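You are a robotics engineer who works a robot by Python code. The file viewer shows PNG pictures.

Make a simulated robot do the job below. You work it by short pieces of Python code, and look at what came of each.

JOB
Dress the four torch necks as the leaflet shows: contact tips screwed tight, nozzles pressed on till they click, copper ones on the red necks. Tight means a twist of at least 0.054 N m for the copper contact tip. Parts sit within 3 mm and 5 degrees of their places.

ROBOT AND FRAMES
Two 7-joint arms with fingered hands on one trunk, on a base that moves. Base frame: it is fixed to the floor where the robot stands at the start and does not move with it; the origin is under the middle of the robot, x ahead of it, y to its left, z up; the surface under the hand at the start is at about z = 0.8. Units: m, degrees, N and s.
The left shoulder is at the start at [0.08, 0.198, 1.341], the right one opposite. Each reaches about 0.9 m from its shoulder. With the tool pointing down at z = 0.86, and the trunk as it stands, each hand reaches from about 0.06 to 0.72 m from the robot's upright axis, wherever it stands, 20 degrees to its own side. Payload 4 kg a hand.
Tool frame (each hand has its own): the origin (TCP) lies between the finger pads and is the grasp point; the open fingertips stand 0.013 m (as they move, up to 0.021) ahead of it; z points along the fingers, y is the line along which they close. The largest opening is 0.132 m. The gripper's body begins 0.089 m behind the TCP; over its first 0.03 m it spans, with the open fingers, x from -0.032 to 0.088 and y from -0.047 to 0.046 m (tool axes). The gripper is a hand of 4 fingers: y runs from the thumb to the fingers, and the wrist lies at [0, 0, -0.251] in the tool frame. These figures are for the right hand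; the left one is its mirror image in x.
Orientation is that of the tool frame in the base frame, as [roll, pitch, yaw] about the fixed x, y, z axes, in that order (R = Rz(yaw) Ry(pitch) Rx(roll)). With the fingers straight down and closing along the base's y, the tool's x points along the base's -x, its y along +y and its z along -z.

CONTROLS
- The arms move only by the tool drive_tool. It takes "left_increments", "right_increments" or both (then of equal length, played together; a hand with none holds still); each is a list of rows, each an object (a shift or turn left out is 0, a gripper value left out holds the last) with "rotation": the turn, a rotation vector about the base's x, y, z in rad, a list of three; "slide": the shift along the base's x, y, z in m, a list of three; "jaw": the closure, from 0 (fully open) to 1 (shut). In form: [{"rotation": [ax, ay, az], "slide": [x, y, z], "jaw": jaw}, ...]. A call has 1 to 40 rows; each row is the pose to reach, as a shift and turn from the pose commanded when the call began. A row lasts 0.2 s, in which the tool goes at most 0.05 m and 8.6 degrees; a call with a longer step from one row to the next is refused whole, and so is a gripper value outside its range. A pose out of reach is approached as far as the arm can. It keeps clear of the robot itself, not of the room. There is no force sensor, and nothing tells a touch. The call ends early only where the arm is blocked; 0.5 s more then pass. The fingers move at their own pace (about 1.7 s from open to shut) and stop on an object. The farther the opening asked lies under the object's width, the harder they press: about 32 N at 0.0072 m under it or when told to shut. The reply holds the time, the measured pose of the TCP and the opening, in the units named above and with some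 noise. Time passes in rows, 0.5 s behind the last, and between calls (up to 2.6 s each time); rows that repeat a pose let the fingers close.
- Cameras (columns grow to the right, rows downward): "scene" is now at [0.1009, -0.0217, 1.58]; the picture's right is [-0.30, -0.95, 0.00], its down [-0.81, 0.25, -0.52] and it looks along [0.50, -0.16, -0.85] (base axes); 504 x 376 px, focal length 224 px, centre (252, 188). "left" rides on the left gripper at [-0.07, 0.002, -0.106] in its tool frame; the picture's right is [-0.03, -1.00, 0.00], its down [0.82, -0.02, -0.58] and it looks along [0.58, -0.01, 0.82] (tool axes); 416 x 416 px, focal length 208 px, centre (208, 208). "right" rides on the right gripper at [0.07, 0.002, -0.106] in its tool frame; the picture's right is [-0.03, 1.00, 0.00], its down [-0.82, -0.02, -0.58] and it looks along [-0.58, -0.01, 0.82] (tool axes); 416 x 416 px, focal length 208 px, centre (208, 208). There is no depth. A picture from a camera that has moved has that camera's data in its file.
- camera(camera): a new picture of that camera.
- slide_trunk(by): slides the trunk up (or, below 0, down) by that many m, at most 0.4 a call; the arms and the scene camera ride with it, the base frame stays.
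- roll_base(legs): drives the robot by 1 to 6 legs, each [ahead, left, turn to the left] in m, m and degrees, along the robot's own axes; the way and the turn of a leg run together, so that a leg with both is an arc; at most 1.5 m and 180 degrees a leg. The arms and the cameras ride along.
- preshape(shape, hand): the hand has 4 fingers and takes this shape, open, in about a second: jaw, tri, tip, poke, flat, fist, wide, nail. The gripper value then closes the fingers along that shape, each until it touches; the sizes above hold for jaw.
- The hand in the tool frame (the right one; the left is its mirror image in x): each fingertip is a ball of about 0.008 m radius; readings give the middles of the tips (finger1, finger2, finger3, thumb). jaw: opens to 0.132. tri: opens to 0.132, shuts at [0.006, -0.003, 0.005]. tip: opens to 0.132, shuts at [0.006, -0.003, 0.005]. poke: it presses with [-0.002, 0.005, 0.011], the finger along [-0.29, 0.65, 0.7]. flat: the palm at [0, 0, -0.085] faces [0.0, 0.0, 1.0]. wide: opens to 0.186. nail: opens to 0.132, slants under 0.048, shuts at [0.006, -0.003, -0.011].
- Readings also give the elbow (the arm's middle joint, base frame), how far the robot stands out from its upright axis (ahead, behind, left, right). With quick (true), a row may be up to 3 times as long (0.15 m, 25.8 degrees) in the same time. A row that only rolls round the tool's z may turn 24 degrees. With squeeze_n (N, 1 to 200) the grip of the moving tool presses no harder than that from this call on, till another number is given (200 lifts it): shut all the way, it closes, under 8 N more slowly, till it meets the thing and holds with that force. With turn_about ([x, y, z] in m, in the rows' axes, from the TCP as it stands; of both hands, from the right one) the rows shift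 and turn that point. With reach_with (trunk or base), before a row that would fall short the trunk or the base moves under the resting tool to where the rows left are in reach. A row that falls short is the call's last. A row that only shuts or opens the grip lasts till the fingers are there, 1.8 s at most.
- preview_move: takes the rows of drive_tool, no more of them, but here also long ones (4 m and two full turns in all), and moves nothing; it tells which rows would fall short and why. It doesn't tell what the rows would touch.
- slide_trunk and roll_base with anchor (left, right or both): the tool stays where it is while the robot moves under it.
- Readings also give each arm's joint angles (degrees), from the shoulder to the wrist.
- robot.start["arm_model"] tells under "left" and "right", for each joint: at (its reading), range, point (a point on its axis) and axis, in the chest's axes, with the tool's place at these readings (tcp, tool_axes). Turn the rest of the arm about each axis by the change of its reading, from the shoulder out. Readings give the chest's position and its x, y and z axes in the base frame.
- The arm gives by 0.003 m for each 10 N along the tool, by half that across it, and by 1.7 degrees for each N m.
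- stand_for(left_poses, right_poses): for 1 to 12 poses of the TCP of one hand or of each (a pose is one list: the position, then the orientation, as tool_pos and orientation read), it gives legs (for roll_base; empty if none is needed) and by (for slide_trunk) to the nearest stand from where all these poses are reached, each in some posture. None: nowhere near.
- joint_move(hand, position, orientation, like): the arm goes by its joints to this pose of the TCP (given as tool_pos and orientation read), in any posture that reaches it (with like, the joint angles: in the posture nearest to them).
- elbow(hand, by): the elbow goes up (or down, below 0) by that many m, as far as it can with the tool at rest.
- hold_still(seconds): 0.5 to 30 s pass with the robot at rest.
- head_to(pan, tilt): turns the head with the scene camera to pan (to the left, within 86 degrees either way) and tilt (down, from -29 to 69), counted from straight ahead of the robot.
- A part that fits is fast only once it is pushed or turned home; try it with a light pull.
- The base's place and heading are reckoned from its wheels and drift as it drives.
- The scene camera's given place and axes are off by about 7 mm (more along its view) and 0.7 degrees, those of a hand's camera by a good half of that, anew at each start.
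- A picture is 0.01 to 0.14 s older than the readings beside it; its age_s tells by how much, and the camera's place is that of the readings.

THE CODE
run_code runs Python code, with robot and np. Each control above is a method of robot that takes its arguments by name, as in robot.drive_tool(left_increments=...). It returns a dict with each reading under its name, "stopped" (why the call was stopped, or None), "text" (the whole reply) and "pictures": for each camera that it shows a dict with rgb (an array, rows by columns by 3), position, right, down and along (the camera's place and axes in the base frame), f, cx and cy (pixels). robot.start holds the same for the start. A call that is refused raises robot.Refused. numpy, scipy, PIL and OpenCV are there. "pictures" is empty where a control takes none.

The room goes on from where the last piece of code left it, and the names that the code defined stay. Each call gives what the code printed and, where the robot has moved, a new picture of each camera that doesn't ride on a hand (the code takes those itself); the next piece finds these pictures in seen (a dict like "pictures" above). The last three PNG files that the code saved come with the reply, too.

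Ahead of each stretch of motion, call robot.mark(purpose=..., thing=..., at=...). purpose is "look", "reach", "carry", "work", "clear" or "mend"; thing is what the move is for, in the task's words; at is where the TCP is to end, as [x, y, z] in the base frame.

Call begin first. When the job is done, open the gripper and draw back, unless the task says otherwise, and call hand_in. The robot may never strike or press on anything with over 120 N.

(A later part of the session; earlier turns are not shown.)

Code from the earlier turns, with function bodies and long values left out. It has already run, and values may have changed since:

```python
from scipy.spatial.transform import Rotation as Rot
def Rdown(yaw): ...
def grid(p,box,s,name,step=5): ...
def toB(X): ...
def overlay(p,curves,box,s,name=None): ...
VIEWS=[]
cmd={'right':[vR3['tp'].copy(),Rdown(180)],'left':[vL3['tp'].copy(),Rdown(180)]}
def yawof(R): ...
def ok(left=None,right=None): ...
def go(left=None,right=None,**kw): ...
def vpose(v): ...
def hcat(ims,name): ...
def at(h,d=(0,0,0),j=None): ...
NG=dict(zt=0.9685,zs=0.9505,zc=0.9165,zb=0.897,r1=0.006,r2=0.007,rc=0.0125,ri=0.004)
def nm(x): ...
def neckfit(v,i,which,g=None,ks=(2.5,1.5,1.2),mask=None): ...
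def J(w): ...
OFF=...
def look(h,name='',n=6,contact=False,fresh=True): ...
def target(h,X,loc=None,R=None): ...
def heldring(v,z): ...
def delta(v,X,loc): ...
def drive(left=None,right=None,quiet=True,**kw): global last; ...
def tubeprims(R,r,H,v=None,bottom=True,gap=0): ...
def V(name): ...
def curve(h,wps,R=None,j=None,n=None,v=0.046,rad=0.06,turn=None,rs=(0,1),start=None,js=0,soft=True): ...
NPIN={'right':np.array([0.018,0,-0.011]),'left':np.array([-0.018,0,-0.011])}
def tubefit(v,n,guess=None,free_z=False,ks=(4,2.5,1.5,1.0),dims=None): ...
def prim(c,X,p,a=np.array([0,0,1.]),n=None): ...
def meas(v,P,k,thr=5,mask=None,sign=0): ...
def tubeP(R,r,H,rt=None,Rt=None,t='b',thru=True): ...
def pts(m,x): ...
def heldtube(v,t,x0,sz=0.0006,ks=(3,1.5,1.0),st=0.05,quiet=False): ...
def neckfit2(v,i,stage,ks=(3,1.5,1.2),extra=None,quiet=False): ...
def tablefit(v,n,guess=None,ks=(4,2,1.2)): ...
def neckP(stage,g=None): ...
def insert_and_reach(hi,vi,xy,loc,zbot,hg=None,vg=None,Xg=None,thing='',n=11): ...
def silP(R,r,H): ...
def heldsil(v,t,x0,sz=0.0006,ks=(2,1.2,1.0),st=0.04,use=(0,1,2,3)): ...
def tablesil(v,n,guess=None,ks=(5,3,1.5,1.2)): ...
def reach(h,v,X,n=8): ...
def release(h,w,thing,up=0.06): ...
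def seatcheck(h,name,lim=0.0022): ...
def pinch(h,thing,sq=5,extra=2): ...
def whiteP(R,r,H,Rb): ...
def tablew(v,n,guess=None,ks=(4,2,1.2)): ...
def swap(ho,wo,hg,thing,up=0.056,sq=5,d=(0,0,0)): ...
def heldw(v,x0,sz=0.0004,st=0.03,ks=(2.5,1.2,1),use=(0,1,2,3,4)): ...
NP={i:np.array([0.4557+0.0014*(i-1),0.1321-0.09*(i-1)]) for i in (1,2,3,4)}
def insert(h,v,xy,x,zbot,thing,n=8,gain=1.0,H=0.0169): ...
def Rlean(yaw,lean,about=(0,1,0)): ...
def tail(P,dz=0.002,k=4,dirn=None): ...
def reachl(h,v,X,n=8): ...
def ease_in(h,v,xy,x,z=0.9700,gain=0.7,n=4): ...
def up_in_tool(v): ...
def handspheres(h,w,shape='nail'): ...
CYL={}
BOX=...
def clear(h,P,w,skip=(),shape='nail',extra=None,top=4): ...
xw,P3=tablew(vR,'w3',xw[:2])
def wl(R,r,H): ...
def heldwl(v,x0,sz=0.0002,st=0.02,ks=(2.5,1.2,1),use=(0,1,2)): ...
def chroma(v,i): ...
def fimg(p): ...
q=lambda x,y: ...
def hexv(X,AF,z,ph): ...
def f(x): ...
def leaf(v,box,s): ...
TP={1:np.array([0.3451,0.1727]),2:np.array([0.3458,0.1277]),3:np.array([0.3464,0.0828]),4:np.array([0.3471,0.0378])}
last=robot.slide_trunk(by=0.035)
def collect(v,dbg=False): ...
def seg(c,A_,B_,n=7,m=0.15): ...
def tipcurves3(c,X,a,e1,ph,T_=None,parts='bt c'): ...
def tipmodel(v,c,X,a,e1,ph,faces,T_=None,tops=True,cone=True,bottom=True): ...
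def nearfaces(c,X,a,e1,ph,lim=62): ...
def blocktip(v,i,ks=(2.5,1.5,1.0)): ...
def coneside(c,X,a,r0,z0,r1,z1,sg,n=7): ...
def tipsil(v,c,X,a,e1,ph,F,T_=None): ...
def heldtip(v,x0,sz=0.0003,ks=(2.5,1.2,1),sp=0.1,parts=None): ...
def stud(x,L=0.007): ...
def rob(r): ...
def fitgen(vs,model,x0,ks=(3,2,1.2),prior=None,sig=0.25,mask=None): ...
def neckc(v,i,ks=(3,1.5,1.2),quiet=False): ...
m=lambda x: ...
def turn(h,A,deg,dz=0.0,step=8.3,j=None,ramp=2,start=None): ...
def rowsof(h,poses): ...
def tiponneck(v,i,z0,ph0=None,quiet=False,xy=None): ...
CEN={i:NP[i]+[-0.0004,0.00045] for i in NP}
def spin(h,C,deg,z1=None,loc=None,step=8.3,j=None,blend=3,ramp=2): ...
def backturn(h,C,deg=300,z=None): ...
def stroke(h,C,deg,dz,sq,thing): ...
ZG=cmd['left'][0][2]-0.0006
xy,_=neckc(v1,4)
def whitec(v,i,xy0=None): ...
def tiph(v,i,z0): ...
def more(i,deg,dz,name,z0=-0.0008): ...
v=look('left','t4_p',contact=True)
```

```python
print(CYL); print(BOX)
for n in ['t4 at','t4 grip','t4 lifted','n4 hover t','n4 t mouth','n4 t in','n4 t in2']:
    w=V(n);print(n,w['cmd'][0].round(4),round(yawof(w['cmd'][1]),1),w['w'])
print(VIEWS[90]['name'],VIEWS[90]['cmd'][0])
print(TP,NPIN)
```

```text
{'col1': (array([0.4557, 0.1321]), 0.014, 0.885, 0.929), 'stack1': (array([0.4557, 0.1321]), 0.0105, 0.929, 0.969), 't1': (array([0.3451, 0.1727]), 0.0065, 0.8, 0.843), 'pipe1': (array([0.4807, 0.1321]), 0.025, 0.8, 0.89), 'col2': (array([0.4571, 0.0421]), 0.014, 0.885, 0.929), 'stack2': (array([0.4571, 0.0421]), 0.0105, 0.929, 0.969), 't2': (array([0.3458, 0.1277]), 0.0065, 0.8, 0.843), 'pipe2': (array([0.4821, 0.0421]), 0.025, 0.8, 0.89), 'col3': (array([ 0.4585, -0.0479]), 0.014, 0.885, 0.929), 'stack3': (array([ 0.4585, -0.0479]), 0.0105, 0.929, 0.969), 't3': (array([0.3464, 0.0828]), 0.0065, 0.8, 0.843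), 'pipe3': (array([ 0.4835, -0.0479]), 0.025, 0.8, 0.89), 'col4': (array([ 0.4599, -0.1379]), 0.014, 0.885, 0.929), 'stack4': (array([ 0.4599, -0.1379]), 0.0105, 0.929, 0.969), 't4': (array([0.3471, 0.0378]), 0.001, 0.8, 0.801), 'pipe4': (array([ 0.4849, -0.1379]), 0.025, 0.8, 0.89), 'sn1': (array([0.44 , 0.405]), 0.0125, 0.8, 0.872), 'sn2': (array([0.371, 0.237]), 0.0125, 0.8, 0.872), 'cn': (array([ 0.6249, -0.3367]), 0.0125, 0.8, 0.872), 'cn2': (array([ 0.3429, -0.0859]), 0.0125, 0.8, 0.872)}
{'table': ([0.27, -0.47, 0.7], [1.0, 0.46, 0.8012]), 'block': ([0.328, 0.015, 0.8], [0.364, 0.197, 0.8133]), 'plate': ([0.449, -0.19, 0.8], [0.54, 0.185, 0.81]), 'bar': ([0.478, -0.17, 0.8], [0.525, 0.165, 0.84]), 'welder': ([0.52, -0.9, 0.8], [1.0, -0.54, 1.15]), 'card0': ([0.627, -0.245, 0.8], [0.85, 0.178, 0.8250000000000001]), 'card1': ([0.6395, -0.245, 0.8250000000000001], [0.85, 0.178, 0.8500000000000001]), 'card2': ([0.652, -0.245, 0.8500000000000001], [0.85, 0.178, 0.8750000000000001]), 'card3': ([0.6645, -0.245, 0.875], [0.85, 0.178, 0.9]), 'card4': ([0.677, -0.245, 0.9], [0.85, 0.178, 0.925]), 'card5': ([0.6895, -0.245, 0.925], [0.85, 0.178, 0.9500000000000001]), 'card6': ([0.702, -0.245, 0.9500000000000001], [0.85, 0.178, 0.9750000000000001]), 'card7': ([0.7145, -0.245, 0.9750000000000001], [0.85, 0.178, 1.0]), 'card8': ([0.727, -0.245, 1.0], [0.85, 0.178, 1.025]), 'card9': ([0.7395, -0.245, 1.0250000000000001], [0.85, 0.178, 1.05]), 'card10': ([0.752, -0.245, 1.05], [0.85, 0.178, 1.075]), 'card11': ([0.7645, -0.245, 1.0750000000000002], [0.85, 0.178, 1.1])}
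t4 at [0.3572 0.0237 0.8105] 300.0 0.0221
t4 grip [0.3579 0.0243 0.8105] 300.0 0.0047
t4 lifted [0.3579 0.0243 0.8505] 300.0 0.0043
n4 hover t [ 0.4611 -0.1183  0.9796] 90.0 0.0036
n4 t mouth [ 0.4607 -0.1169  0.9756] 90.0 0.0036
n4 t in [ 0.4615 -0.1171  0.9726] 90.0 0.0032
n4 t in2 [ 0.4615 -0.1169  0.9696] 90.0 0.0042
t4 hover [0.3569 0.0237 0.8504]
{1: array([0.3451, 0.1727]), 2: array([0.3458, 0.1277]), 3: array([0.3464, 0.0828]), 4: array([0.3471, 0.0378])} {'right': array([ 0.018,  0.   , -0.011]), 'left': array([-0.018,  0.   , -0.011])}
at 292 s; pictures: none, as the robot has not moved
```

```python
h='left'
CYL['tip4']=(NP[4],0.0066,0.967,0.9975)
R=Rdown(300);tg=target(h,np.r_[TP[3],0.8635],NPIN[h],R);p=cmd[h][0]
P=curve(h,[p+[0,0,0.05],[0.385,-0.06,1.02],tg+[0,0,0.07],tg],R=R,rad=[0.02,0.06,0.06],n=18,rs=(0.2,0.9))
print(tg,len(P),max(np.linalg.norm(a[0]-b[0]) for a,b in zip(P[1:],P[:-1])),np.round(P[0][0]-p,4),np.round(P[1][0]-p,4))
clear(h,P,0.022);print(ok(left=P))
```

```text
[0.3565 0.0684 0.8507] 18 0.03696474304588648 [0.     0.     0.0076] [0.     0.     0.0258]
clear left [('tip4', np.float64(3.6), 0), ('stack4', np.float64(5.7), 0), ('t3', np.float64(15.5), 17), ('stack2', np.float64(22.2), 10)]
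True
at 292 s; pictures: scene
```

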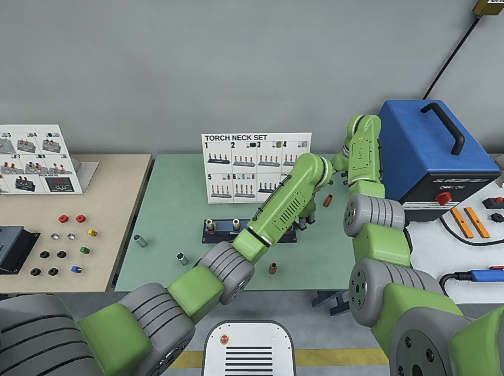

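```python
release(h,0.022,'contact tip on neck 4',0.05)
robot.mark(purpose="reach",thing="contact tip for neck 3",at=toB(target(h,np.r_[TP[3],0.8235],NPIN[h],R)).tolist())
go(left=P)
v=look(h,'t3 hover');x,Pp=blocktip(v,3)
overlay(v,[Pp],(140,60,280,230),5,'a.png')
```

```text
t 293.5 chest [ 0.0064 -0.0058  1.3949] {'left': [-42.1, 24.4, 22.9, 62.0, 125.7, 140.3, 20.8]}
t 297.4 chest [ 0.0046 -0.0046  1.4014] {'left': [-25.1, -22.3, 29.4, 93.8, 135.6, 125.8, 10.8]}
view 118 left t3 hover dev mm [-0.7  0.6  1.2] deg [-0.05  0.16  0.16] w 0.0212
tip 3 [346.75  83.06 813.2 ] ph 0.9 rms 0.4 in tool [-17.49  -0.6   40.  ]
at 297 s; pictures: scene, a.png
```

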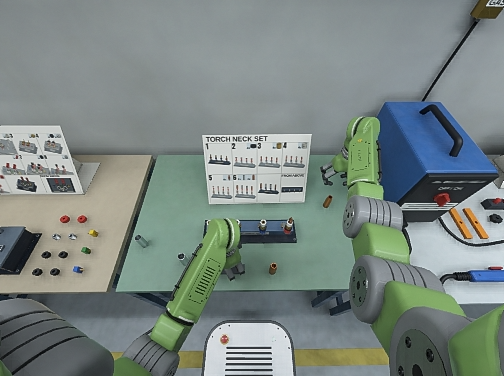

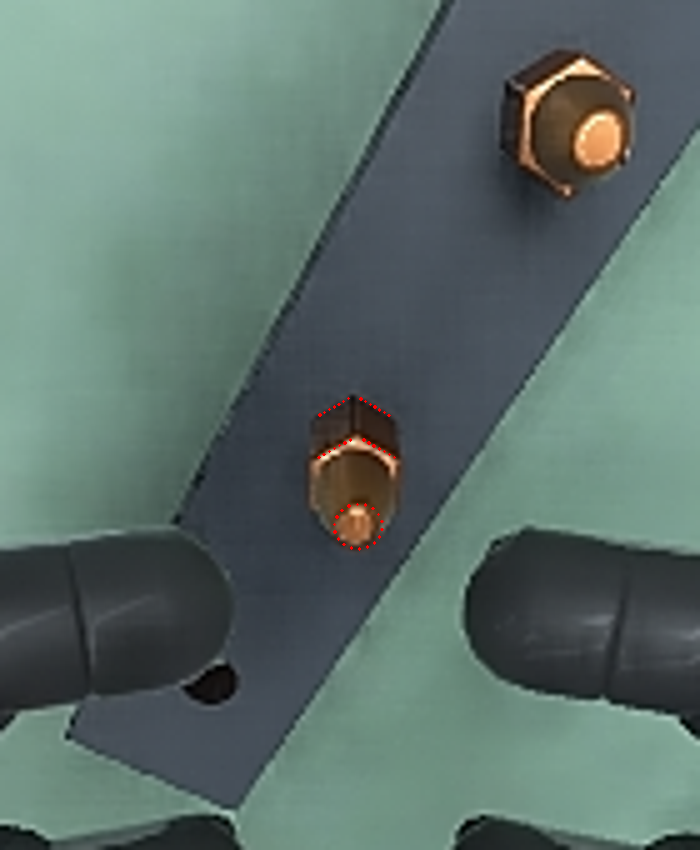

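```python
X=np.r_[x[:2],0.8235]
P=reach(h,v,X,n=7);go(left=P)
v=look(h,'t3 at');x,Pp=blocktip(v,3)
overlay(v,[Pp],(160,130,260,230),7,'a.png')
```

```text
reach d [  0.8  -0.1 -40.7]
t 299.8 chest [ 0.0047 -0.0047  1.4014] {'left': [-25.2, -19.1, 23.4, 89.8, 141.6, 115.4, 17.0]}
view 119 left t3 at dev mm [ 0.3 -0.7 -0.4] deg [-0.03  0.1   0.12] w 0.0212
tip 3 [346.55  83.43 813.21] ph 1.2 rms 0.38 in tool [-19.33   0.11  -1.58]
at 300 s; pictures: scene, a.png
```

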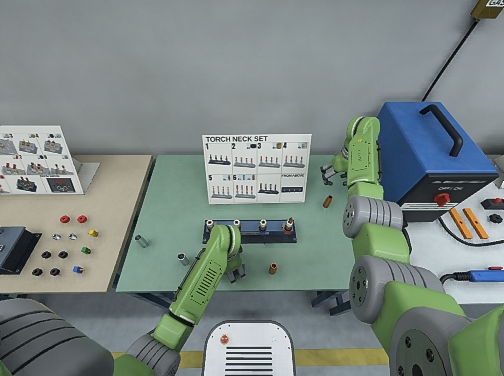

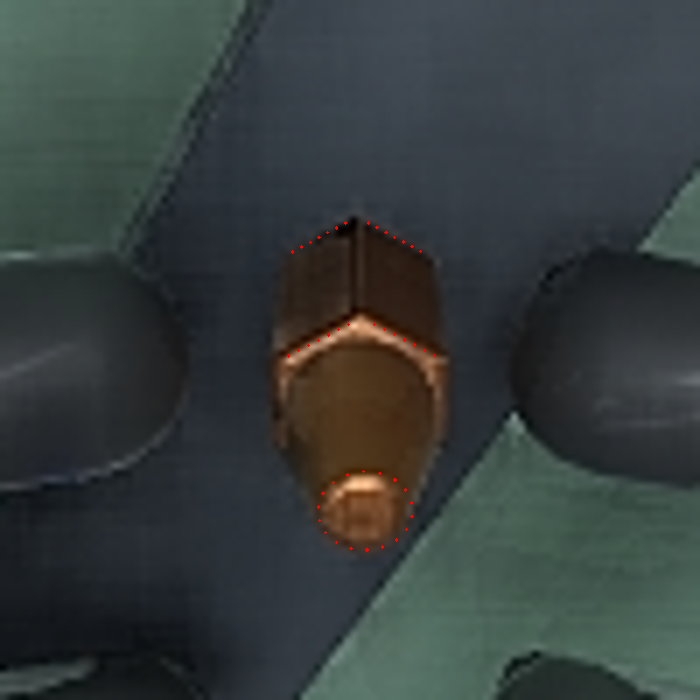

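```python
def picktip(i,v,x,sq=10):
    tp,tRm=vpose(v);l=tRm.T@(x[:3]-tp);d=tRm@np.r_[l[0]+0.0186,l[1]+0.0001,0]*0.8;d[2]=0
    print('shift',(d*1000).round(2))
    robot.mark(purpose="reach",thing=f"contact tip for neck {i}",at=toB(cmd[h][0]+d).tolist())
    r=drive(left=[at(h,d,j=1.0),at(h,d),at(h,d)],squeeze_n=sq);t=r['left_fingertips'];print('gap',t[0][1]-t[3][1],t)
    v=look(h,f't{i} grip',contact=True);x,Pp=blocktip(v,i)
    return v,x,Pp
v,x,Pp=picktip(3,v,x)
overlay(v,[Pp],(160,130,260,230),7,'a.png')
# plan the carry
def carrytip(i,loc):
    R=Rdown(90);tg=target(h,np.r_[NP[i],NG['zt']+0.013],loc,R);p=cmd[h][0]
    P=curve(h,[p+[0,0,0.175],tg+[0,0,0.045],tg],R=R,turn=150,rad=[0.06,0.035],n=28,rs=(0.1,0.92))
    return P
P=carrytip(3,np.array([-0.0184,-0.0001,-0.0008]))
ex=np.array([[-0.0184,0,z,0.0062] for z in (-0.024,-0.012,-0.003,0.004)])
clear(h,P,0.011,extra=ex,skip=('t3','block','table'));print(ok(left=P));print(np.round([q[0] for q in P[:6]],4))
```

```text
shift [-0.44  0.42  0.  ]
t 301.3 chest [ 0.0047 -0.0048  1.4014] {'left': [-25.1, -19.3, 23.4, 90.0, 141.6, 115.4, 16.9]}
gap 0.0253 [[-0.017, 0.0126, -0.0105], [0.0185, 0.0071, -0.0107], [0.0177, -0.0064, -0.0103], [-0.018, -0.0127, -0.0105]]
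view 120 left t3 grip dev mm [-0.3 -1.5  0.2] deg [-0.02  0.09  0.16] w 0.0049
tip 3 [346.01  82.77 813.22] ph 3.4 rms 0.27 in tool [-19.12  -0.25  -1.16]
clear left [('stack3', np.float64(1.5), 27), ('t4', np.float64(15.6), 0), ('t2', np.float64(22.7), 2), ('col2', np.float64(32.0), 2)]
True
[[0.3568 0.0688 0.813 ]
 [0.3568 0.0688 0.8201]
 [0.3568 0.0688 0.8308]
 [0.3568 0.0688 0.8443]
 [0.3568 0.0688 0.8602]
 [0.3568 0.0688 0.8779]]
at 301 s; pictures: scene, a.png
```

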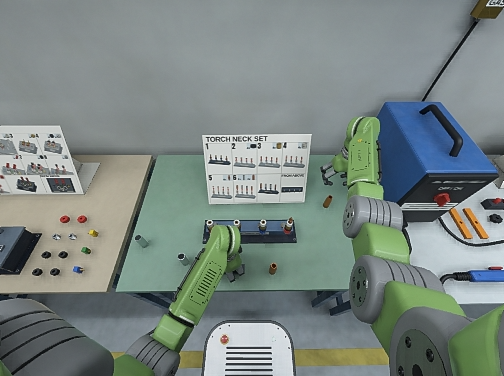

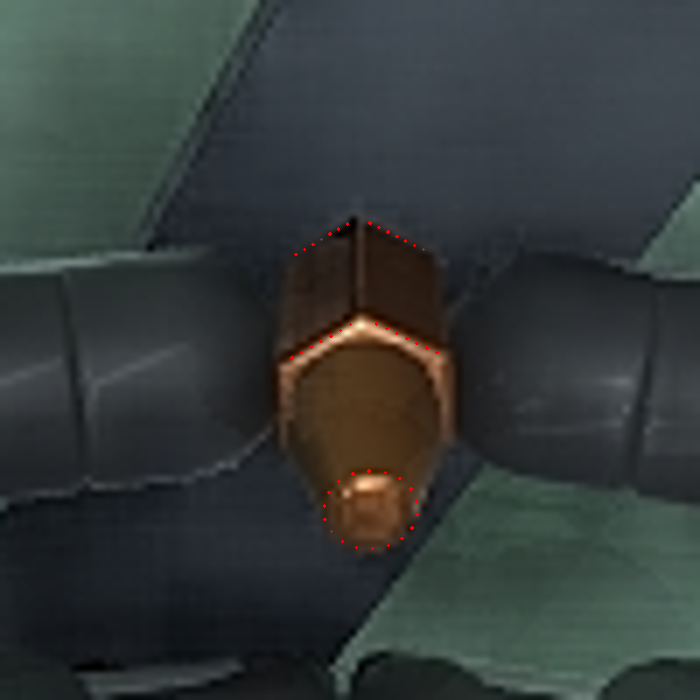

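```python
robot.mark(purpose="carry",thing="contact tip for neck 3",at=toB(P[-1][0]).tolist())
go(left=P);CYL.pop('t3');CYL.pop('t4')
v=look(h,'n3 hover t');x,Pp=heldtip(v,[-0.0187,-0.0002,-0.001,0,0,0]);xy,Pn=neckc(v,3)
print('d',(delta(v,np.r_[xy,NG['zt']],stud(x))*1000).round(2))
w=V('n4 hover t');xw,_=heldtip(w,[-0.0184,-0.0001,-0.0002,0,0,0])
for n in ['n4 hover t','n4 t mouth','n4 t in','n4 t in2']:
    w=V(n);xy4,_=neckc(w,4);xw,_=heldtip(w,xw);print(n,(delta(w,np.r_[xy4,NG['zt']],stud(xw))*1000).round(2))
overlay(v,[Pp,Pn],(160,90,260,230),6,'a.png')
```

```text
Traceback (most recent call last):
  File "code106", line 2, in <module>
    go(left=P);CYL.pop('t3');CYL.pop('t4')
    ~~^^^^^^^^
  File "code14", line 51, in go
    return drive(left,right,**kw)
  File "code30", line 9, in drive
    r=robot.drive_tool(**{h+'_increments':rowsof(h,v) for h,v in P.items()},**kw)
Refused: row 12 steps farther than a row can; nothing moved
at 301 s; pictures: scene
```

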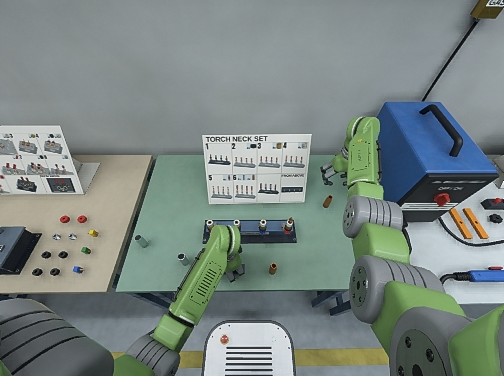

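```python
def carrytip(i,loc,n=26,y1=90):
    R0_=cmd[h][1];X0=cmd[h][0]+OFF[h][0]+R0_@loc;X1=np.r_[NP[i],NG['zt']+0.013];deg=(y1-yawof(R0_))%360
    Q=curve(h,[X0+[0,0,0.18],X1+[0,0,0.04],X1],rad=[0.06,0.03],n=n,start=(X0,R0_))
    k=np.arange(n);w=np.clip(np.minimum(k-1.3,n-1.3-k)/2.5,0,1);s=np.cumsum(w)/w.sum();print('max step',np.diff(s).max()*deg)
    out=[]
    for (X,_,_),u in zip(Q,s):
        R=Rot.from_rotvec([0,0,np.radians(deg*u)]).as_matrix()@R0_;out.append((X-R@loc-OFF[h][0],R,None))
    return out
P=carrytip(3,np.array([-0.0187,-0.0002,-0.001]))
assert clear(h,P,0.011,extra=ex,skip=('t3','t4','block','table','stack3'))>0.012
robot.mark(purpose="carry",thing="contact tip for neck 3",at=toB(P[-1][0]).tolist())
go(left=P);CYL.pop('t3');CYL.pop('t4')
v=look(h,'n3 hover t');x,Pp=heldtip(v,[-0.0187,-0.0002,-0.001,0,0,0]);xy,Pn=neckc(v,3)
print('d',(delta(v,np.r_[xy,NG['zt']],stud(x))*1000).round(2))
xw=[-0.0184,-0.0001,-0.0002,0,0,0]
for n in ['n4 hover t','n4 t mouth','n4 t in','n4 t in2']:
    w=V(n);xy4,_=neckc(w,4);xw,_=heldtip(w,xw);print(n,(delta(w,np.r_[xy4,NG['zt']],stud(xw))*1000).round(2))
overlay(v,[Pp,Pn],(160,90,260,230),6,'a.png')
```

```text
max step 7.17017208413003
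clear left [('t2', np.float64(22.7), 0), ('col1', np.float64(32.1), 5), ('stack1', np.float64(32.3), 6), ('col2', np.float64(32.5), 2)]
t 307.3 chest [ 0.0057 -0.0036  1.4041] {'left': [-30.9, 8.9, 24.7, 84.7, 104.7, 165.0, 135.5]}
view 121 left n3 hover t dev mm [-1.9 -0.4 -2.2] deg [-0.03  0.24 -0.16] w 0.0027
tip in tool [-19.64   0.21  -0.81] tilt [-1.  -0.5] hex 6.6 rms 0.32
neck 3 vs map [-0.09  0.89] rms 0.14 in tool [-17.58   0.81  10.72]
d [ 0.54  1.95 -4.53]
neck 4 vs map [-0.18  1.06] rms 0.08 in tool [-17.24  -0.39  12.89]
tip in tool [-18.96  -0.13   0.06] tilt [ 0.9 -0.9] hex 2.1 rms 0.5
n4 hover t [-0.36  1.84 -5.83]
neck 4 vs map [-0.24  0.9 ] rms 0.13 in tool [-19.17   0.71   8.54]
tip in tool [-18.87  -0.28   0.32] tilt [ 1.2 -0.5] hex 3.5 rms 0.41
n4 t mouth [ 0.93 -0.16 -1.22]
neck 4 vs map [0.23 1.3 ] rms 0.1 in tool [-18.44   0.03   5.56]
tip in tool [-18.72   0.03   0.6 ] tilt [1.3 0.1] hex 3.0 rms 0.34
n4 t in [0.   0.43 2.04]
neck 4 vs map [-0.36  0.88] rms 0.11 in tool [-18.42  -0.39   4.62]
tip in tool [-18.41  -0.05   0.77] tilt [ 2.1 -0.2] hex 1.8 rms 0.39
n4 t in2 [-0.36  0.23  3.15]
at 307 s; pictures: scene, a.png
```

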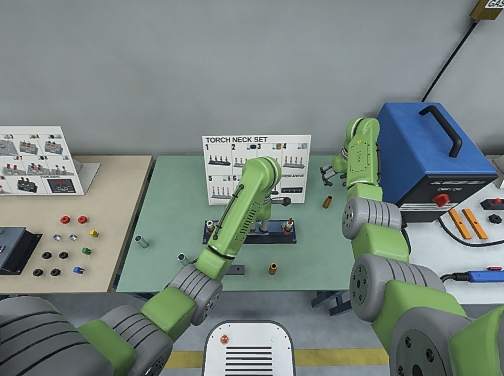

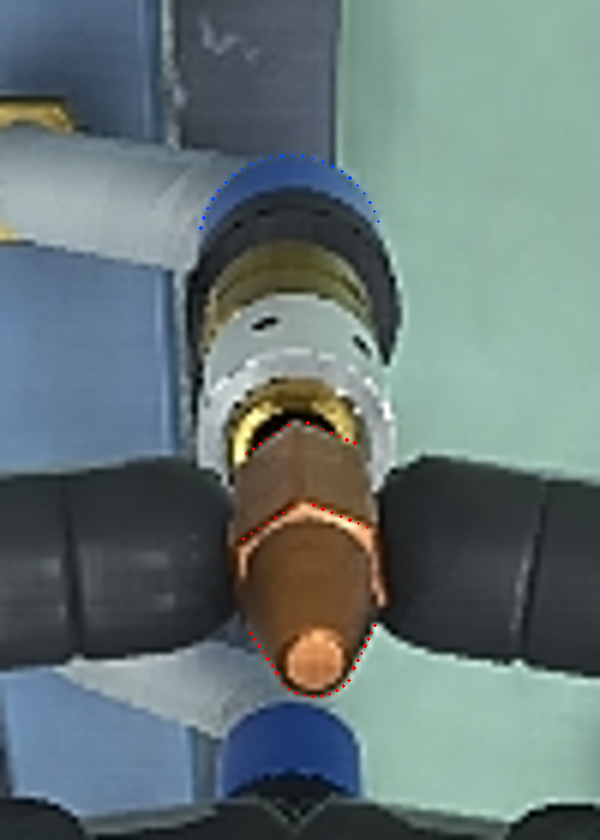

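```python
print(last['text'])
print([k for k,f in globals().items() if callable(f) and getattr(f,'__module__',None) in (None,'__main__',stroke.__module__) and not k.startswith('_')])
P=spin(h,CEN[3],-315,0.9696)
t=robot.preview_move(left_increments=rowsof(h,P[:40]))['text'];print(t)
```

```text
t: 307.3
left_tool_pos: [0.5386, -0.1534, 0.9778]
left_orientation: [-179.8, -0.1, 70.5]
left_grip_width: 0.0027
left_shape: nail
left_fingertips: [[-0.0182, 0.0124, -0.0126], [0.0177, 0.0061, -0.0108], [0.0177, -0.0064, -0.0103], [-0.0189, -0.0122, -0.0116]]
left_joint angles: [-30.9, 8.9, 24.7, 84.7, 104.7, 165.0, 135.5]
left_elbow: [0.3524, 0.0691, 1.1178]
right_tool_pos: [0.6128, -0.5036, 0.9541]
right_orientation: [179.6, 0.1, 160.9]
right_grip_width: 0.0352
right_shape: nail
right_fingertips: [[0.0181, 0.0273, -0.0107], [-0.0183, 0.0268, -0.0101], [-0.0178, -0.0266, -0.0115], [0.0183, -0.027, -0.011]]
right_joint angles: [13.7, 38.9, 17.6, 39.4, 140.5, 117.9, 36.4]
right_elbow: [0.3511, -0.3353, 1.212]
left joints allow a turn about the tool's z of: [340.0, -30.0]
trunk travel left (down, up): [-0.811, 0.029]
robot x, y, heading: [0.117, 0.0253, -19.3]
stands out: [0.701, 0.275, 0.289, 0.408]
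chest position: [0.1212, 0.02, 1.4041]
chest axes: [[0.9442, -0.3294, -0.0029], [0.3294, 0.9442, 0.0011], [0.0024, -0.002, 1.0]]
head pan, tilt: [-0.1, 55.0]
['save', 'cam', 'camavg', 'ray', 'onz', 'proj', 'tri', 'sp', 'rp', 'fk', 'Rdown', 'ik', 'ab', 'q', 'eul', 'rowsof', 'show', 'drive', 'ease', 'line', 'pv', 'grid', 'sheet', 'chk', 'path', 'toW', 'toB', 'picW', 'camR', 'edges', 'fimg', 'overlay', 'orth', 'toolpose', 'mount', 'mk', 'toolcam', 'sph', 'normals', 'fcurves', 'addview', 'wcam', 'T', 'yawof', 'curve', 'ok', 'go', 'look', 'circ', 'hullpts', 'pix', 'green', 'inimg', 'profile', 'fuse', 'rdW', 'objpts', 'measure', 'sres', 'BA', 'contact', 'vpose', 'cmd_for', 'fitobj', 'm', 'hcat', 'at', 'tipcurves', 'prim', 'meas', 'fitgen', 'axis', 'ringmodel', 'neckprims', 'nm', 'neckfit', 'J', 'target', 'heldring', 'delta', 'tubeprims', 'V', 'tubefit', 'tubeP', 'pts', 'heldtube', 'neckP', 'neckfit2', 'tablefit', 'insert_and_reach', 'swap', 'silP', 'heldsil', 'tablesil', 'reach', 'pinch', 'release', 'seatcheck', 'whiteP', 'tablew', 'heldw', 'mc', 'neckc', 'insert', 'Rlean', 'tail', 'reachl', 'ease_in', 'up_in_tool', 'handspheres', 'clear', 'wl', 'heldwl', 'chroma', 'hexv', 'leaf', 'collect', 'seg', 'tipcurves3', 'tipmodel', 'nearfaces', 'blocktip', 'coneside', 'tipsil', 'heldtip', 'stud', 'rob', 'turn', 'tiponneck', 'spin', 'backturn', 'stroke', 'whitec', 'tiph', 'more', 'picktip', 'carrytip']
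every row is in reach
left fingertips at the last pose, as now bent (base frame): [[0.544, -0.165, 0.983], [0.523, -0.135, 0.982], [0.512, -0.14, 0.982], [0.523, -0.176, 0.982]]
at 307 s; pictures: scene
```

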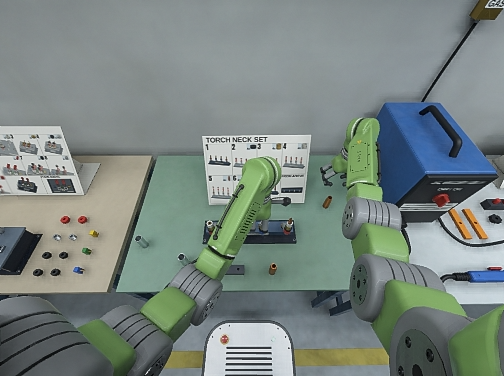

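```python
d=delta(v,np.r_[xy,NG['zt']+0.0008],stud(x));d[:2]*=0.8
robot.mark(purpose="carry",thing="contact tip for neck 3",at=toB(cmd[h][0]+d-[0,0,0.004]).tolist())
go(left=curve(h,[cmd[h][0]+d],n=4,soft=False))
v=look(h,'n3 t mouth');x,Pp=heldtip(v,x);xy,Pn=neckc(v,3)
print('d',(delta(v,np.r_[xy,NG['zt']],stud(x))*1000).round(2))
hcat([overlay(v,[Pp,Pn],(170,100,250,220),6),grid(V('n4 t mouth'),(170,100,250,220),6,None)],'a.png')
```

```text
t 308.3 chest [ 0.0067 -0.004   1.4083] {'left': [-30.6, 8.0, 25.8, 83.4, 108.8, 160.7, 139.3]}
view 122 left n3 t mouth dev mm [-0.3  0.3 -0.6] deg [-0.09  0.27 -0.18] w 0.0027
tip in tool [-19.5    0.3   -0.63] tilt [-1.1 -0.8] hex 6.6 rms 0.33
neck 3 vs map [0.09 0.81] rms 0.16 in tool [-19.65  -0.31   7.92]
d [-0.71 -0.29 -1.54]
at 308 s; pictures: scene, a.png
```

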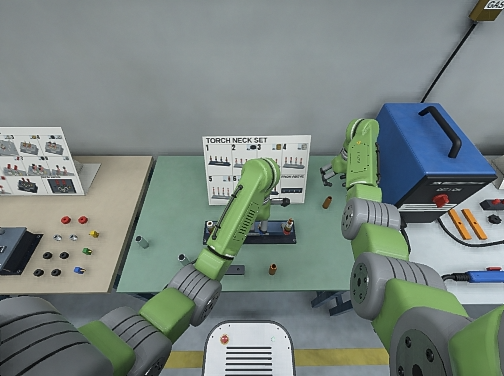

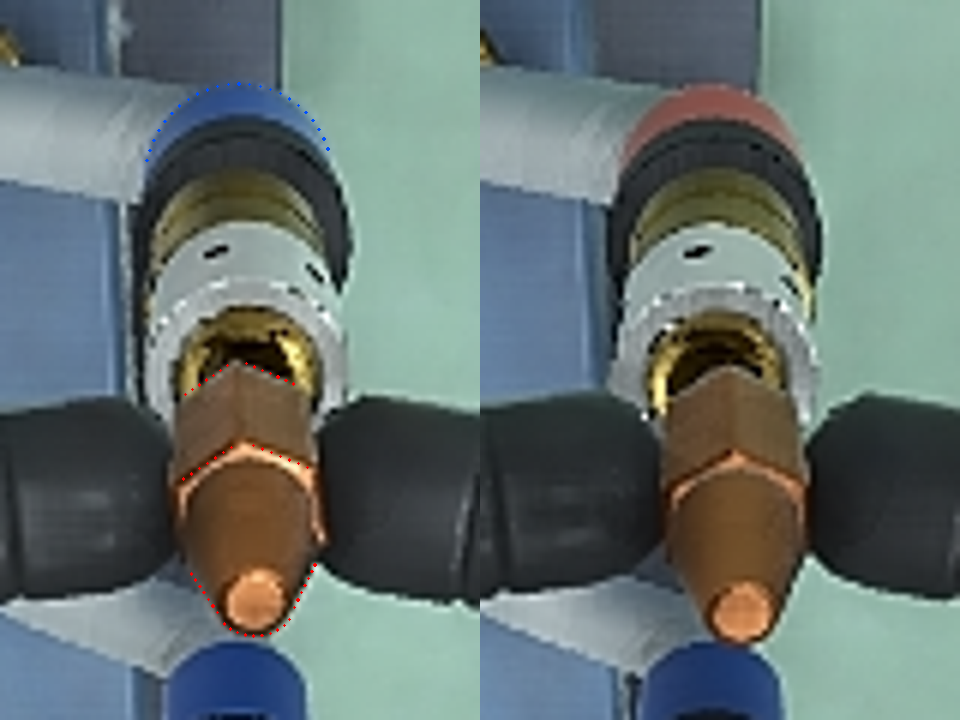

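```python
d=delta(v,np.r_[xy,NG['zt']-0.0036],stud(x));d[:2]*=0.8;p=cmd[h][0];print(d)
P=[(p+np.r_[d[:2]*a,d[2]*b],cmd[h][1],None) for a,b in ((1,0.15),(1,0.4),(1,0.7),(1,0.9),(1,1))]
go(left=P)
v=look(h,'n3 t in',contact=True);x,Pp=heldtip(v,x);xy,Pn=neckc(v,3)
print('d',(delta(v,np.r_[xy,NG['zt']],stud(x))*1000).round(2),cmd[h][0]);_=tiph(v,3,0.0035)
hcat([overlay(v,[Pp,Pn],(170,100,250,220),6),grid(V('n4 t in2'),(170,100,250,220),6,None)],'a.png')
```

```text
[-0.0006 -0.0002 -0.0051]
t 309.5 chest [ 0.0065 -0.0039  1.4083] {'left': [-30.6, 8.7, 23.6, 84.4, 110.5, 158.9, 140.9]}
view 123 left n3 t in dev mm [-0.2  0.6 -0.1] deg [-0.16  0.19 -0.28] w 0.0026
tip in tool [-19.56   0.18  -0.51] tilt [ 1.5 -0.5] hex 7.7 rms 0.41
neck 3 vs map [-0.25  0.82] rms 0.14 in tool [-19.81  -0.03   3.08]
d [-0.26 -0.07  3.41] [ 0.4597 -0.0267  0.9698]
white-collar mm [ 0.5   0.05 -0.  ] 0.15 | n3 t in hex bottom over neck top mm 3.49 hex angle 22.8 yaw 90.0 rel -7.2 rms 0.34
at 309 s; pictures: scene, a.png
```

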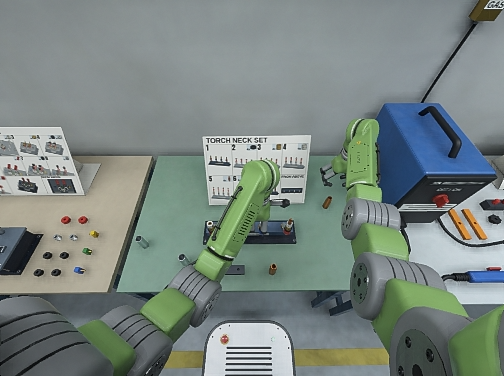

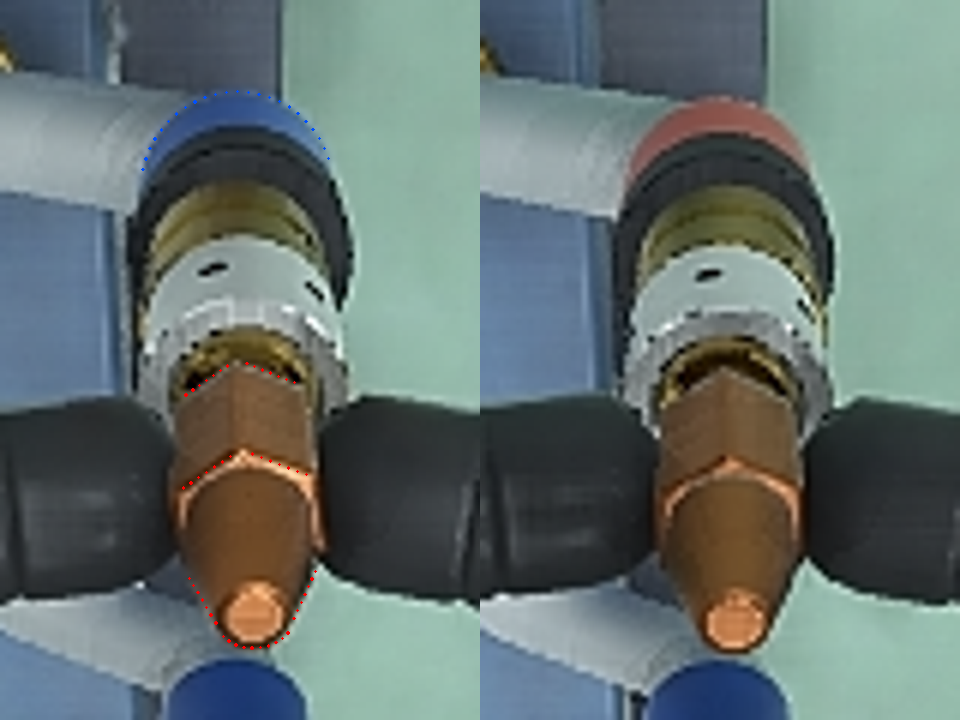

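```python
def stroke(h,C,deg,dz,sq,thing,shut=True):
    P=spin(h,C,-deg,cmd[h][0][2]-dz,step=8.45)
    robot.mark(purpose="work",thing=thing,at=toB(P[-1][0]).tolist())
    assert len(P)<=40 and ok(**{h:P})
    if shut: drive(**{h:[at(h,j=1.0),at(h)]},squeeze_n=sq)
    drive(**{h:P},squeeze_n=sq)
stroke(h,CEN[3],315,0.0017,20,'contact tip on neck 3: screw in',shut=False)
v=look(h,'t3_a',contact=True);x,P=tiph(v,3,0.0026);print(last['left_fingertips'],cmd[h][0])
hcat([grid(V(n),(180,135,240,220),8,None) for n in ('n3 t in','t3_a')],'a.png')
```

```text
t 317.9 chest [ 0.0063 -0.0038  1.4082] {'left': [-32.1, -14.8, 73.3, 44.7, 133.5, 129.6, -149.7]}
view 124 left t3_a dev mm [-1.4  1.5  0.9] deg [-0.31  0.21 -0.16] w 0.0007
white-collar mm [ 0.36  0.12 -0.  ] 0.23 | t3_a hex bottom over neck top mm 2.46 hex angle 33.8 yaw 135.0 rel 18.8 rms 0.51
[[-0.0177, 0.0111, -0.012], [0.0179, 0.0039, -0.0103], [0.0175, -0.0049, -0.0099], [-0.0192, -0.0127, -0.0108]] [ 0.4459 -0.0327  0.9681]
at 318 s; pictures: scene, a.png
```

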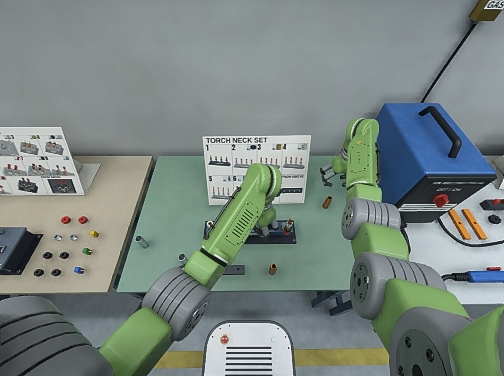

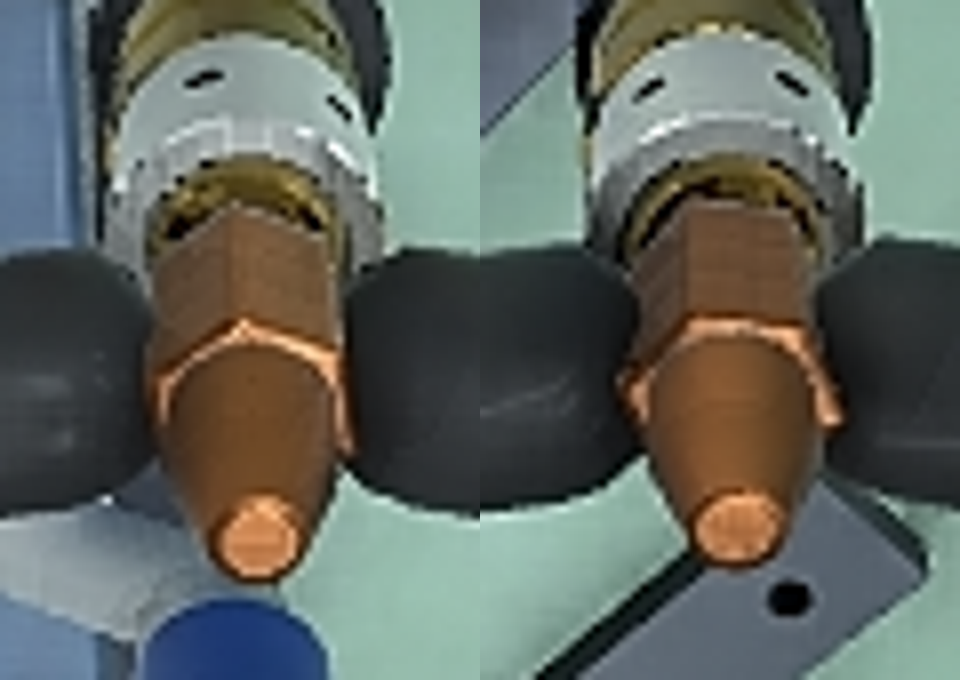

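```python
def strokes(i,ks,deg=315):
    for k in ks:
        backturn(h,CEN[i],deg,0.9683-0.0005*(k-1))
        stroke(h,CEN[i],deg,0.0008,20,f'contact tip on neck {i}: screw in')
        v=look(h,f't{i}_s{k}',contact=True);x,P=tiph(v,i,0.0035-0.00093*k)
        hh=x[0]-NG['zt']
        if abs(hh-(0.0035-0.00093*k))>0.0009 or np.linalg.norm((v['tp']-cmd[h][0]-OFF[h][0])[:2])>0.0028: print('odd');break
    return v
v=strokes(3,(2,3,4))
hcat([grid(V(n),(185,145,235,220),8,None) for n in ('t3_s2','t3_s3','t3_s4')],'a.png')
```

```text
t 319.3 chest [ 0.0065 -0.004   1.4083] {'left': [-32.2, -14.6, 73.1, 44.7, 133.5, 129.5, -149.4]}
t 324.0 chest [ 0.0066 -0.0041  1.4083] {'left': [-30.9, 11.0, 18.7, 87.5, 109.0, 160.3, 140.1]}
t 325.3 chest [ 0.007  -0.0042  1.4082] {'left': [-30.9, 11.0, 18.7, 87.4, 109.0, 160.2, 140.0]}
t 333.7 chest [ 0.0063 -0.004   1.4101] {'left': [-32.4, -13.9, 70.7, 46.7, 132.8, 130.2, -149.8]}
view 125 left t3_s2 dev mm [0.1 0.3 0. ] deg [-0.06  0.12 -0.  ] w 0.0023
white-collar mm [0.48 0.09 0.  ] 0.19 | t3_s2 hex bottom over neck top mm 1.45 hex angle 46.9 yaw 135.0 rel -28.1 rms 0.47
t 335.1 chest [ 0.0048 -0.0045  1.4092] {'left': [-32.4, -13.7, 70.6, 46.6, 132.9, 130.2, -149.6]}
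t 339.9 chest [ 0.0051 -0.0046  1.4092] {'left': [-30.8, 11.5, 17.0, 88.4, 109.8, 159.6, 140.8]}
t 341.4 chest [ 0.0054 -0.0046  1.4092] {'left': [-30.7, 11.6, 17.0, 88.3, 109.8, 159.6, 140.5]}
t 349.9 chest [ 0.0057 -0.0039  1.4115] {'left': [-32.4, -13.3, 69.2, 47.7, 132.7, 130.4, -149.7]}
view 126 left t3_s3 dev mm [-0.8 -0.1 -0.9] deg [0.05 0.17 0.24] w 0.0027
white-collar mm [ 0.34 -0.03  0.  ] 0.26 | t3_s3 hex bottom over neck top mm -0.29 hex angle 11.6 yaw 135.0 rel -3.4 rms 0.52
odd
Traceback (most recent call last):
  File "code112", line 10, in <module>
    hcat([grid(V(n),(185,145,235,220),8,None) for n in ('t3_s2','t3_s3','t3_s4')],'a.png')
               ~^^^
  File "code31", line 16, in V
    def V(name): return [v for v in VIEWS if v['name']==name][-1]
                        ~~~~~~~~~~~~~~~~~~~~~~~~~~~~~~~~~~~~~^^^^
IndexError: list index out of range
at 350 s; pictures: scene
```

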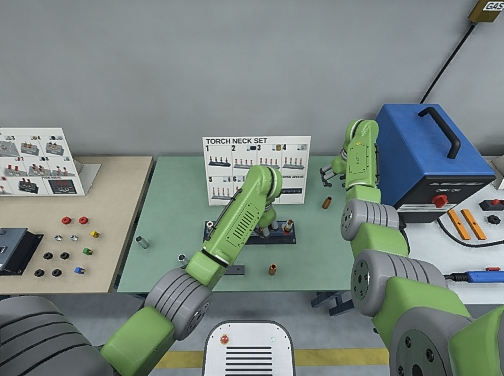

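```python
v=V('t3_s3');x,P=tiph(v,3,0.0007)
hcat([grid(V('t3_s2'),(185,135,235,220),8,None),grid(v,(185,135,235,220),8,None),overlay(v,[P],(185,135,235,220),8),grid(V('t4_e'),(185,135,235,220),8,None)],'a.png');print(last['left_fingertips'])
```

```text
white-collar mm [ 0.34 -0.03  0.  ] 0.26 | t3_s3 hex bottom over neck top mm -0.34 hex angle 20.7 yaw 135.0 rel 5.7 rms 0.43
[[-0.0176, 0.011, -0.0115], [0.0185, 0.0054, -0.0117], [0.018, -0.0056, -0.0113], [-0.0191, -0.0111, -0.0115]]
at 350 s; pictures: a.png
```

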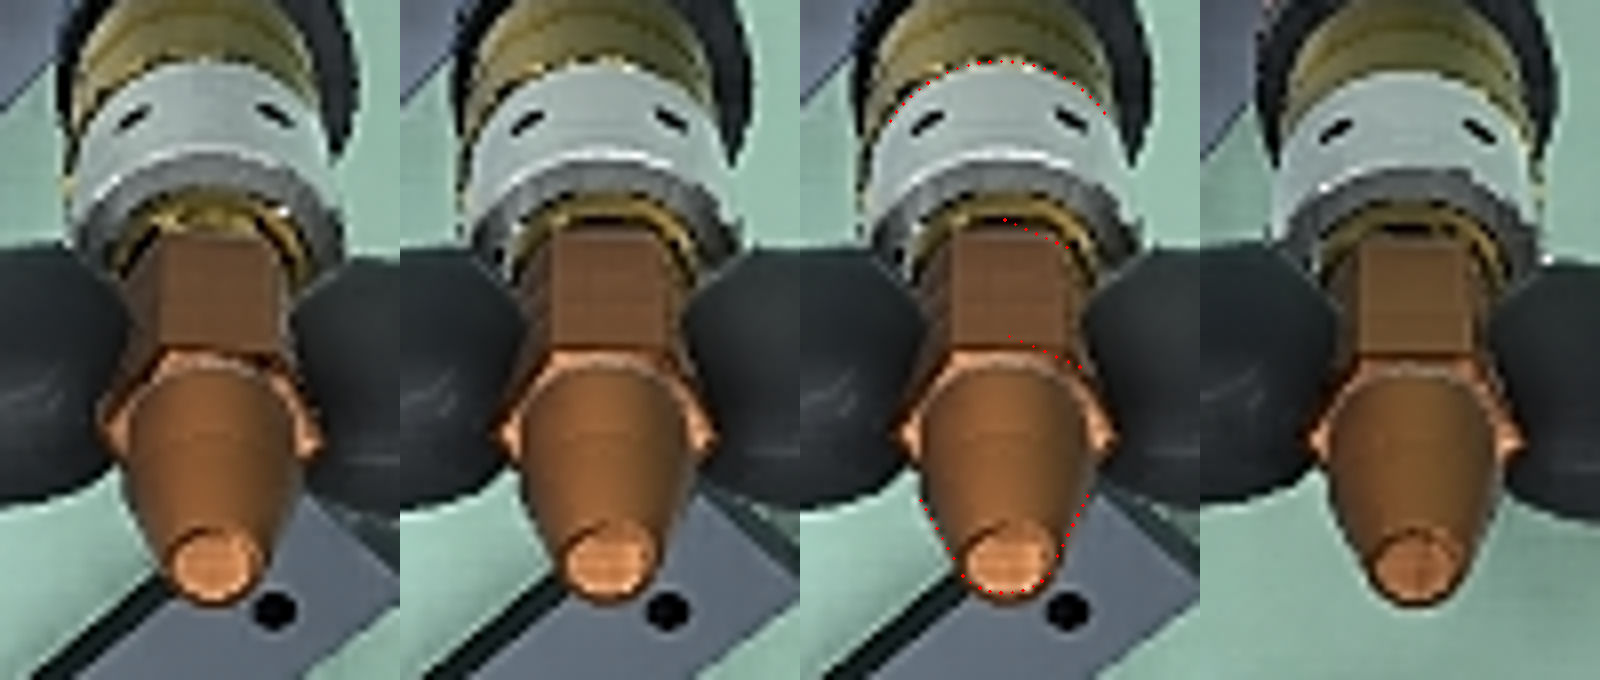

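```python
def tiph(v,i,z0,rel=30):
    xy0,_=neckc(v,i,quiet=True);xy,P0,e=whitec(v,i,xy0)
    tRm=vpose(v)[1];d=tRm.T@np.r_[xy-xy0,0];xy=xy0+(tRm@np.r_[d[0],0,0])[:2]
    x,P=tiponneck(v,i,NG['zt']+z0,xy=xy,ph0=None if rel is None else yawof(v['cmd'][1])+rel);return x,np.vstack([P,P0])
for n,z in (('t3_s2',0.0016),('t3_s3',0.0007)): tiph(V(n),3,z)
backturn(h,CEN[3],300,0.9668)
stroke(h,CEN[3],316,0.0008,20,'contact tip on neck 3: screw in')
v=look(h,'t3_s4',contact=True);x,P=tiph(v,3,-0.0002);print(last['text'].split('left joints')[1][:60])
hcat([grid(V('t3_s3'),(185,135,235,220),8,None),grid(v,(185,135,235,220),8,None),grid(V('t4_h'),(185,135,235,220),8,None)],'a.png');print(last['left_fingertips'])
```

```text
t3_s2 hex bottom over neck top mm 1.34 hex angle 31.2 yaw 135.0 rel 16.2 rms 0.48
t3_s3 hex bottom over neck top mm -0.26 hex angle 36.4 yaw 135.0 rel 21.4 rms 0.49
t 351.3 chest [ 0.0058 -0.0036  1.4115] {'left': [-32.4, -13.3, 69.2, 47.7, 132.7, 130.4, -149.6]}
t 356.0 chest [ 0.0061 -0.0037  1.4115] {'left': [-30.5, 11.5, 18.7, 85.8, 112.2, 156.9, 127.9]}
t 357.5 chest [ 0.0053 -0.0054  1.4112] {'left': [-30.5, 11.6, 18.7, 85.7, 112.3, 156.8, 127.9]}
t 365.8 chest [ 0.0053 -0.0043  1.4112] {'left': [-31.8, -12.7, 69.1, 47.1, 132.7, 130.0, -166.2]}
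view 127 left t3_s4 dev mm [-0.  -0.1 -0.1] deg [0.05 0.06 0.05] w 0.0031
t3_s4 hex bottom over neck top mm -0.08 hex angle 30.4 yaw 119.0 rel -28.6 rms 0.14
 allow a turn about the tool's z of: [10.0, -360.0]
trunk tr
[[-0.0178, 0.011, -0.0108], [0.0183, 0.0042, -0.0131], [0.018, -0.0051, -0.0124], [-0.0182, -0.0116, -0.0107]]
at 366 s; pictures: scene, a.png
```

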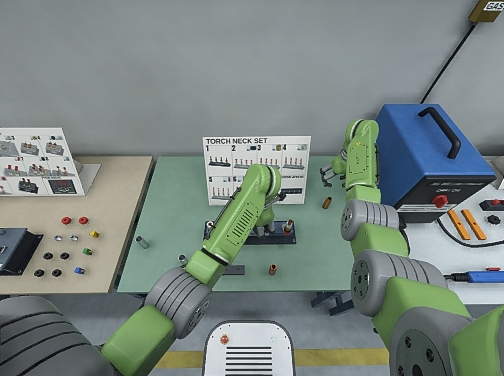

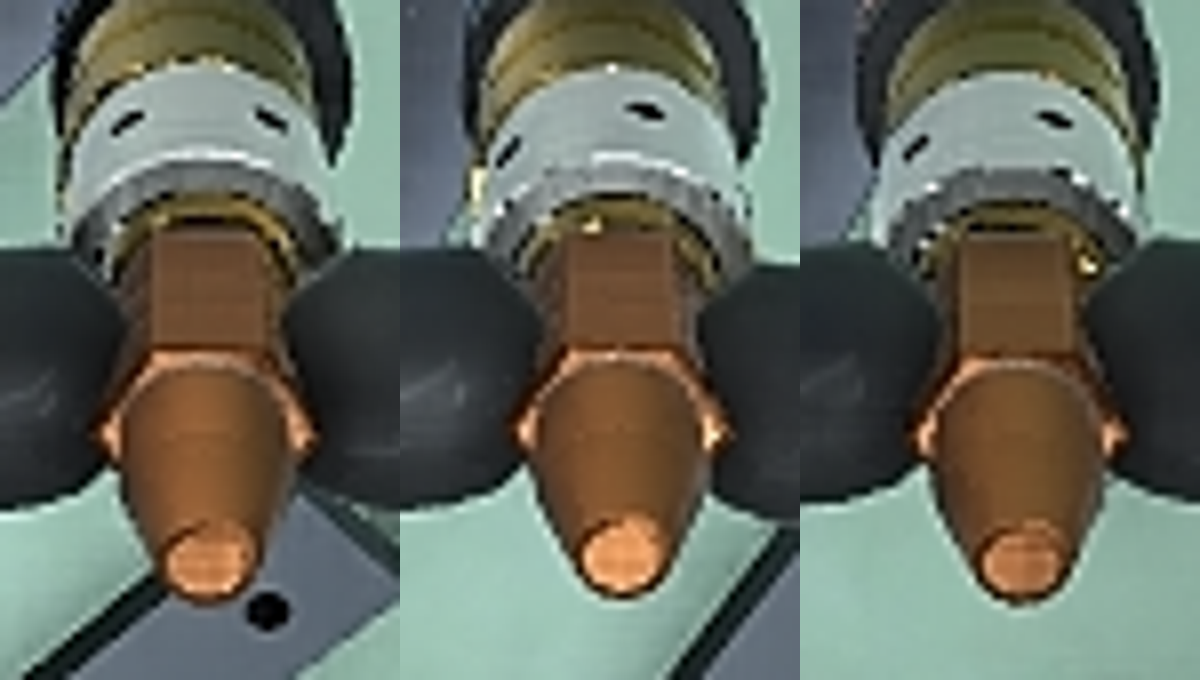

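```python
def backturn(h,C,deg=300,z=None):
    P=spin(h,C,deg,z,step=17,ramp=3)
    assert ok(**{h:P})
    robot.mark(purpose="work",thing="contact tip: new grip for the next stroke",at=toB(P[-1][0]).tolist())
    drive(**{h:[at(h,j=J(0.022))]})
    drive(**{h:P},quick=True)
P=spin(h,CEN[3],358,0.9662,step=17,ramp=3);print(ok(left=P))
P=spin(h,CEN[3],372,0.9662,step=17,ramp=3);print(ok(left=P))
```

```text
True
True
at 366 s; pictures: scene
```

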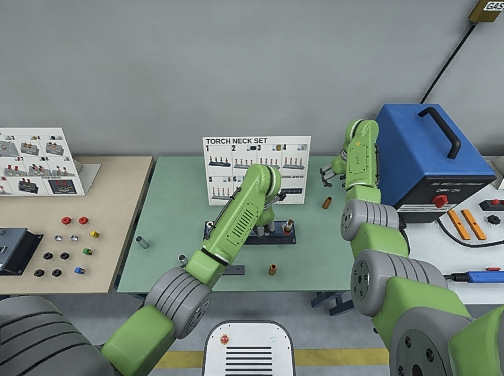

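```python
backturn(h,CEN[3],360,0.9664)
stroke(h,CEN[3],316,0.0006,26,'contact tip on neck 3: screw home and tighten')
v=look(h,'t3_s5',contact=True);x,P=tiph(v,3,-0.001,None)
hcat([grid(V('t3_s4'),(185,135,235,220),8,None),grid(v,(185,135,235,220),8,None),grid(V('t4_p'),(185,135,235,220),8,None)],'a.png');print(last['left_fingertips'])
```

```text
t 367.2 chest [ 0.0063 -0.0046  1.4117] {'left': [-31.8, -12.7, 69.1, 47.1, 132.8, 130.1, -166.1]}
t 372.6 chest [ 0.0064 -0.0047  1.4122] {'left': [-31.8, 12.1, 13.4, 91.9, 107.9, 161.5, 169.1]}
t 374.1 chest [ 0.0068 -0.0046  1.4121] {'left': [-31.8, 12.1, 13.4, 91.8, 108.0, 161.4, 169.0]}
t 382.4 chest [ 0.0044 -0.0044  1.4116] {'left': [-33.7, -11.0, 63.2, 53.5, 130.0, 134.1, -122.9]}
view 128 left t3_s5 dev mm [-1.5  0.9  0.9] deg [0.13 0.2  0.19] w 0.0018
t3_s5 hex bottom over neck top mm -0.92 hex angle 35.5 yaw 163.0 rel -7.5 rms 0.25
[[-0.0182, 0.0114, -0.0108], [0.0181, 0.0053, -0.0119], [0.0182, -0.0035, -0.0125], [-0.0186, -0.0109, -0.0109]]
at 382 s; pictures: scene, a.png
```

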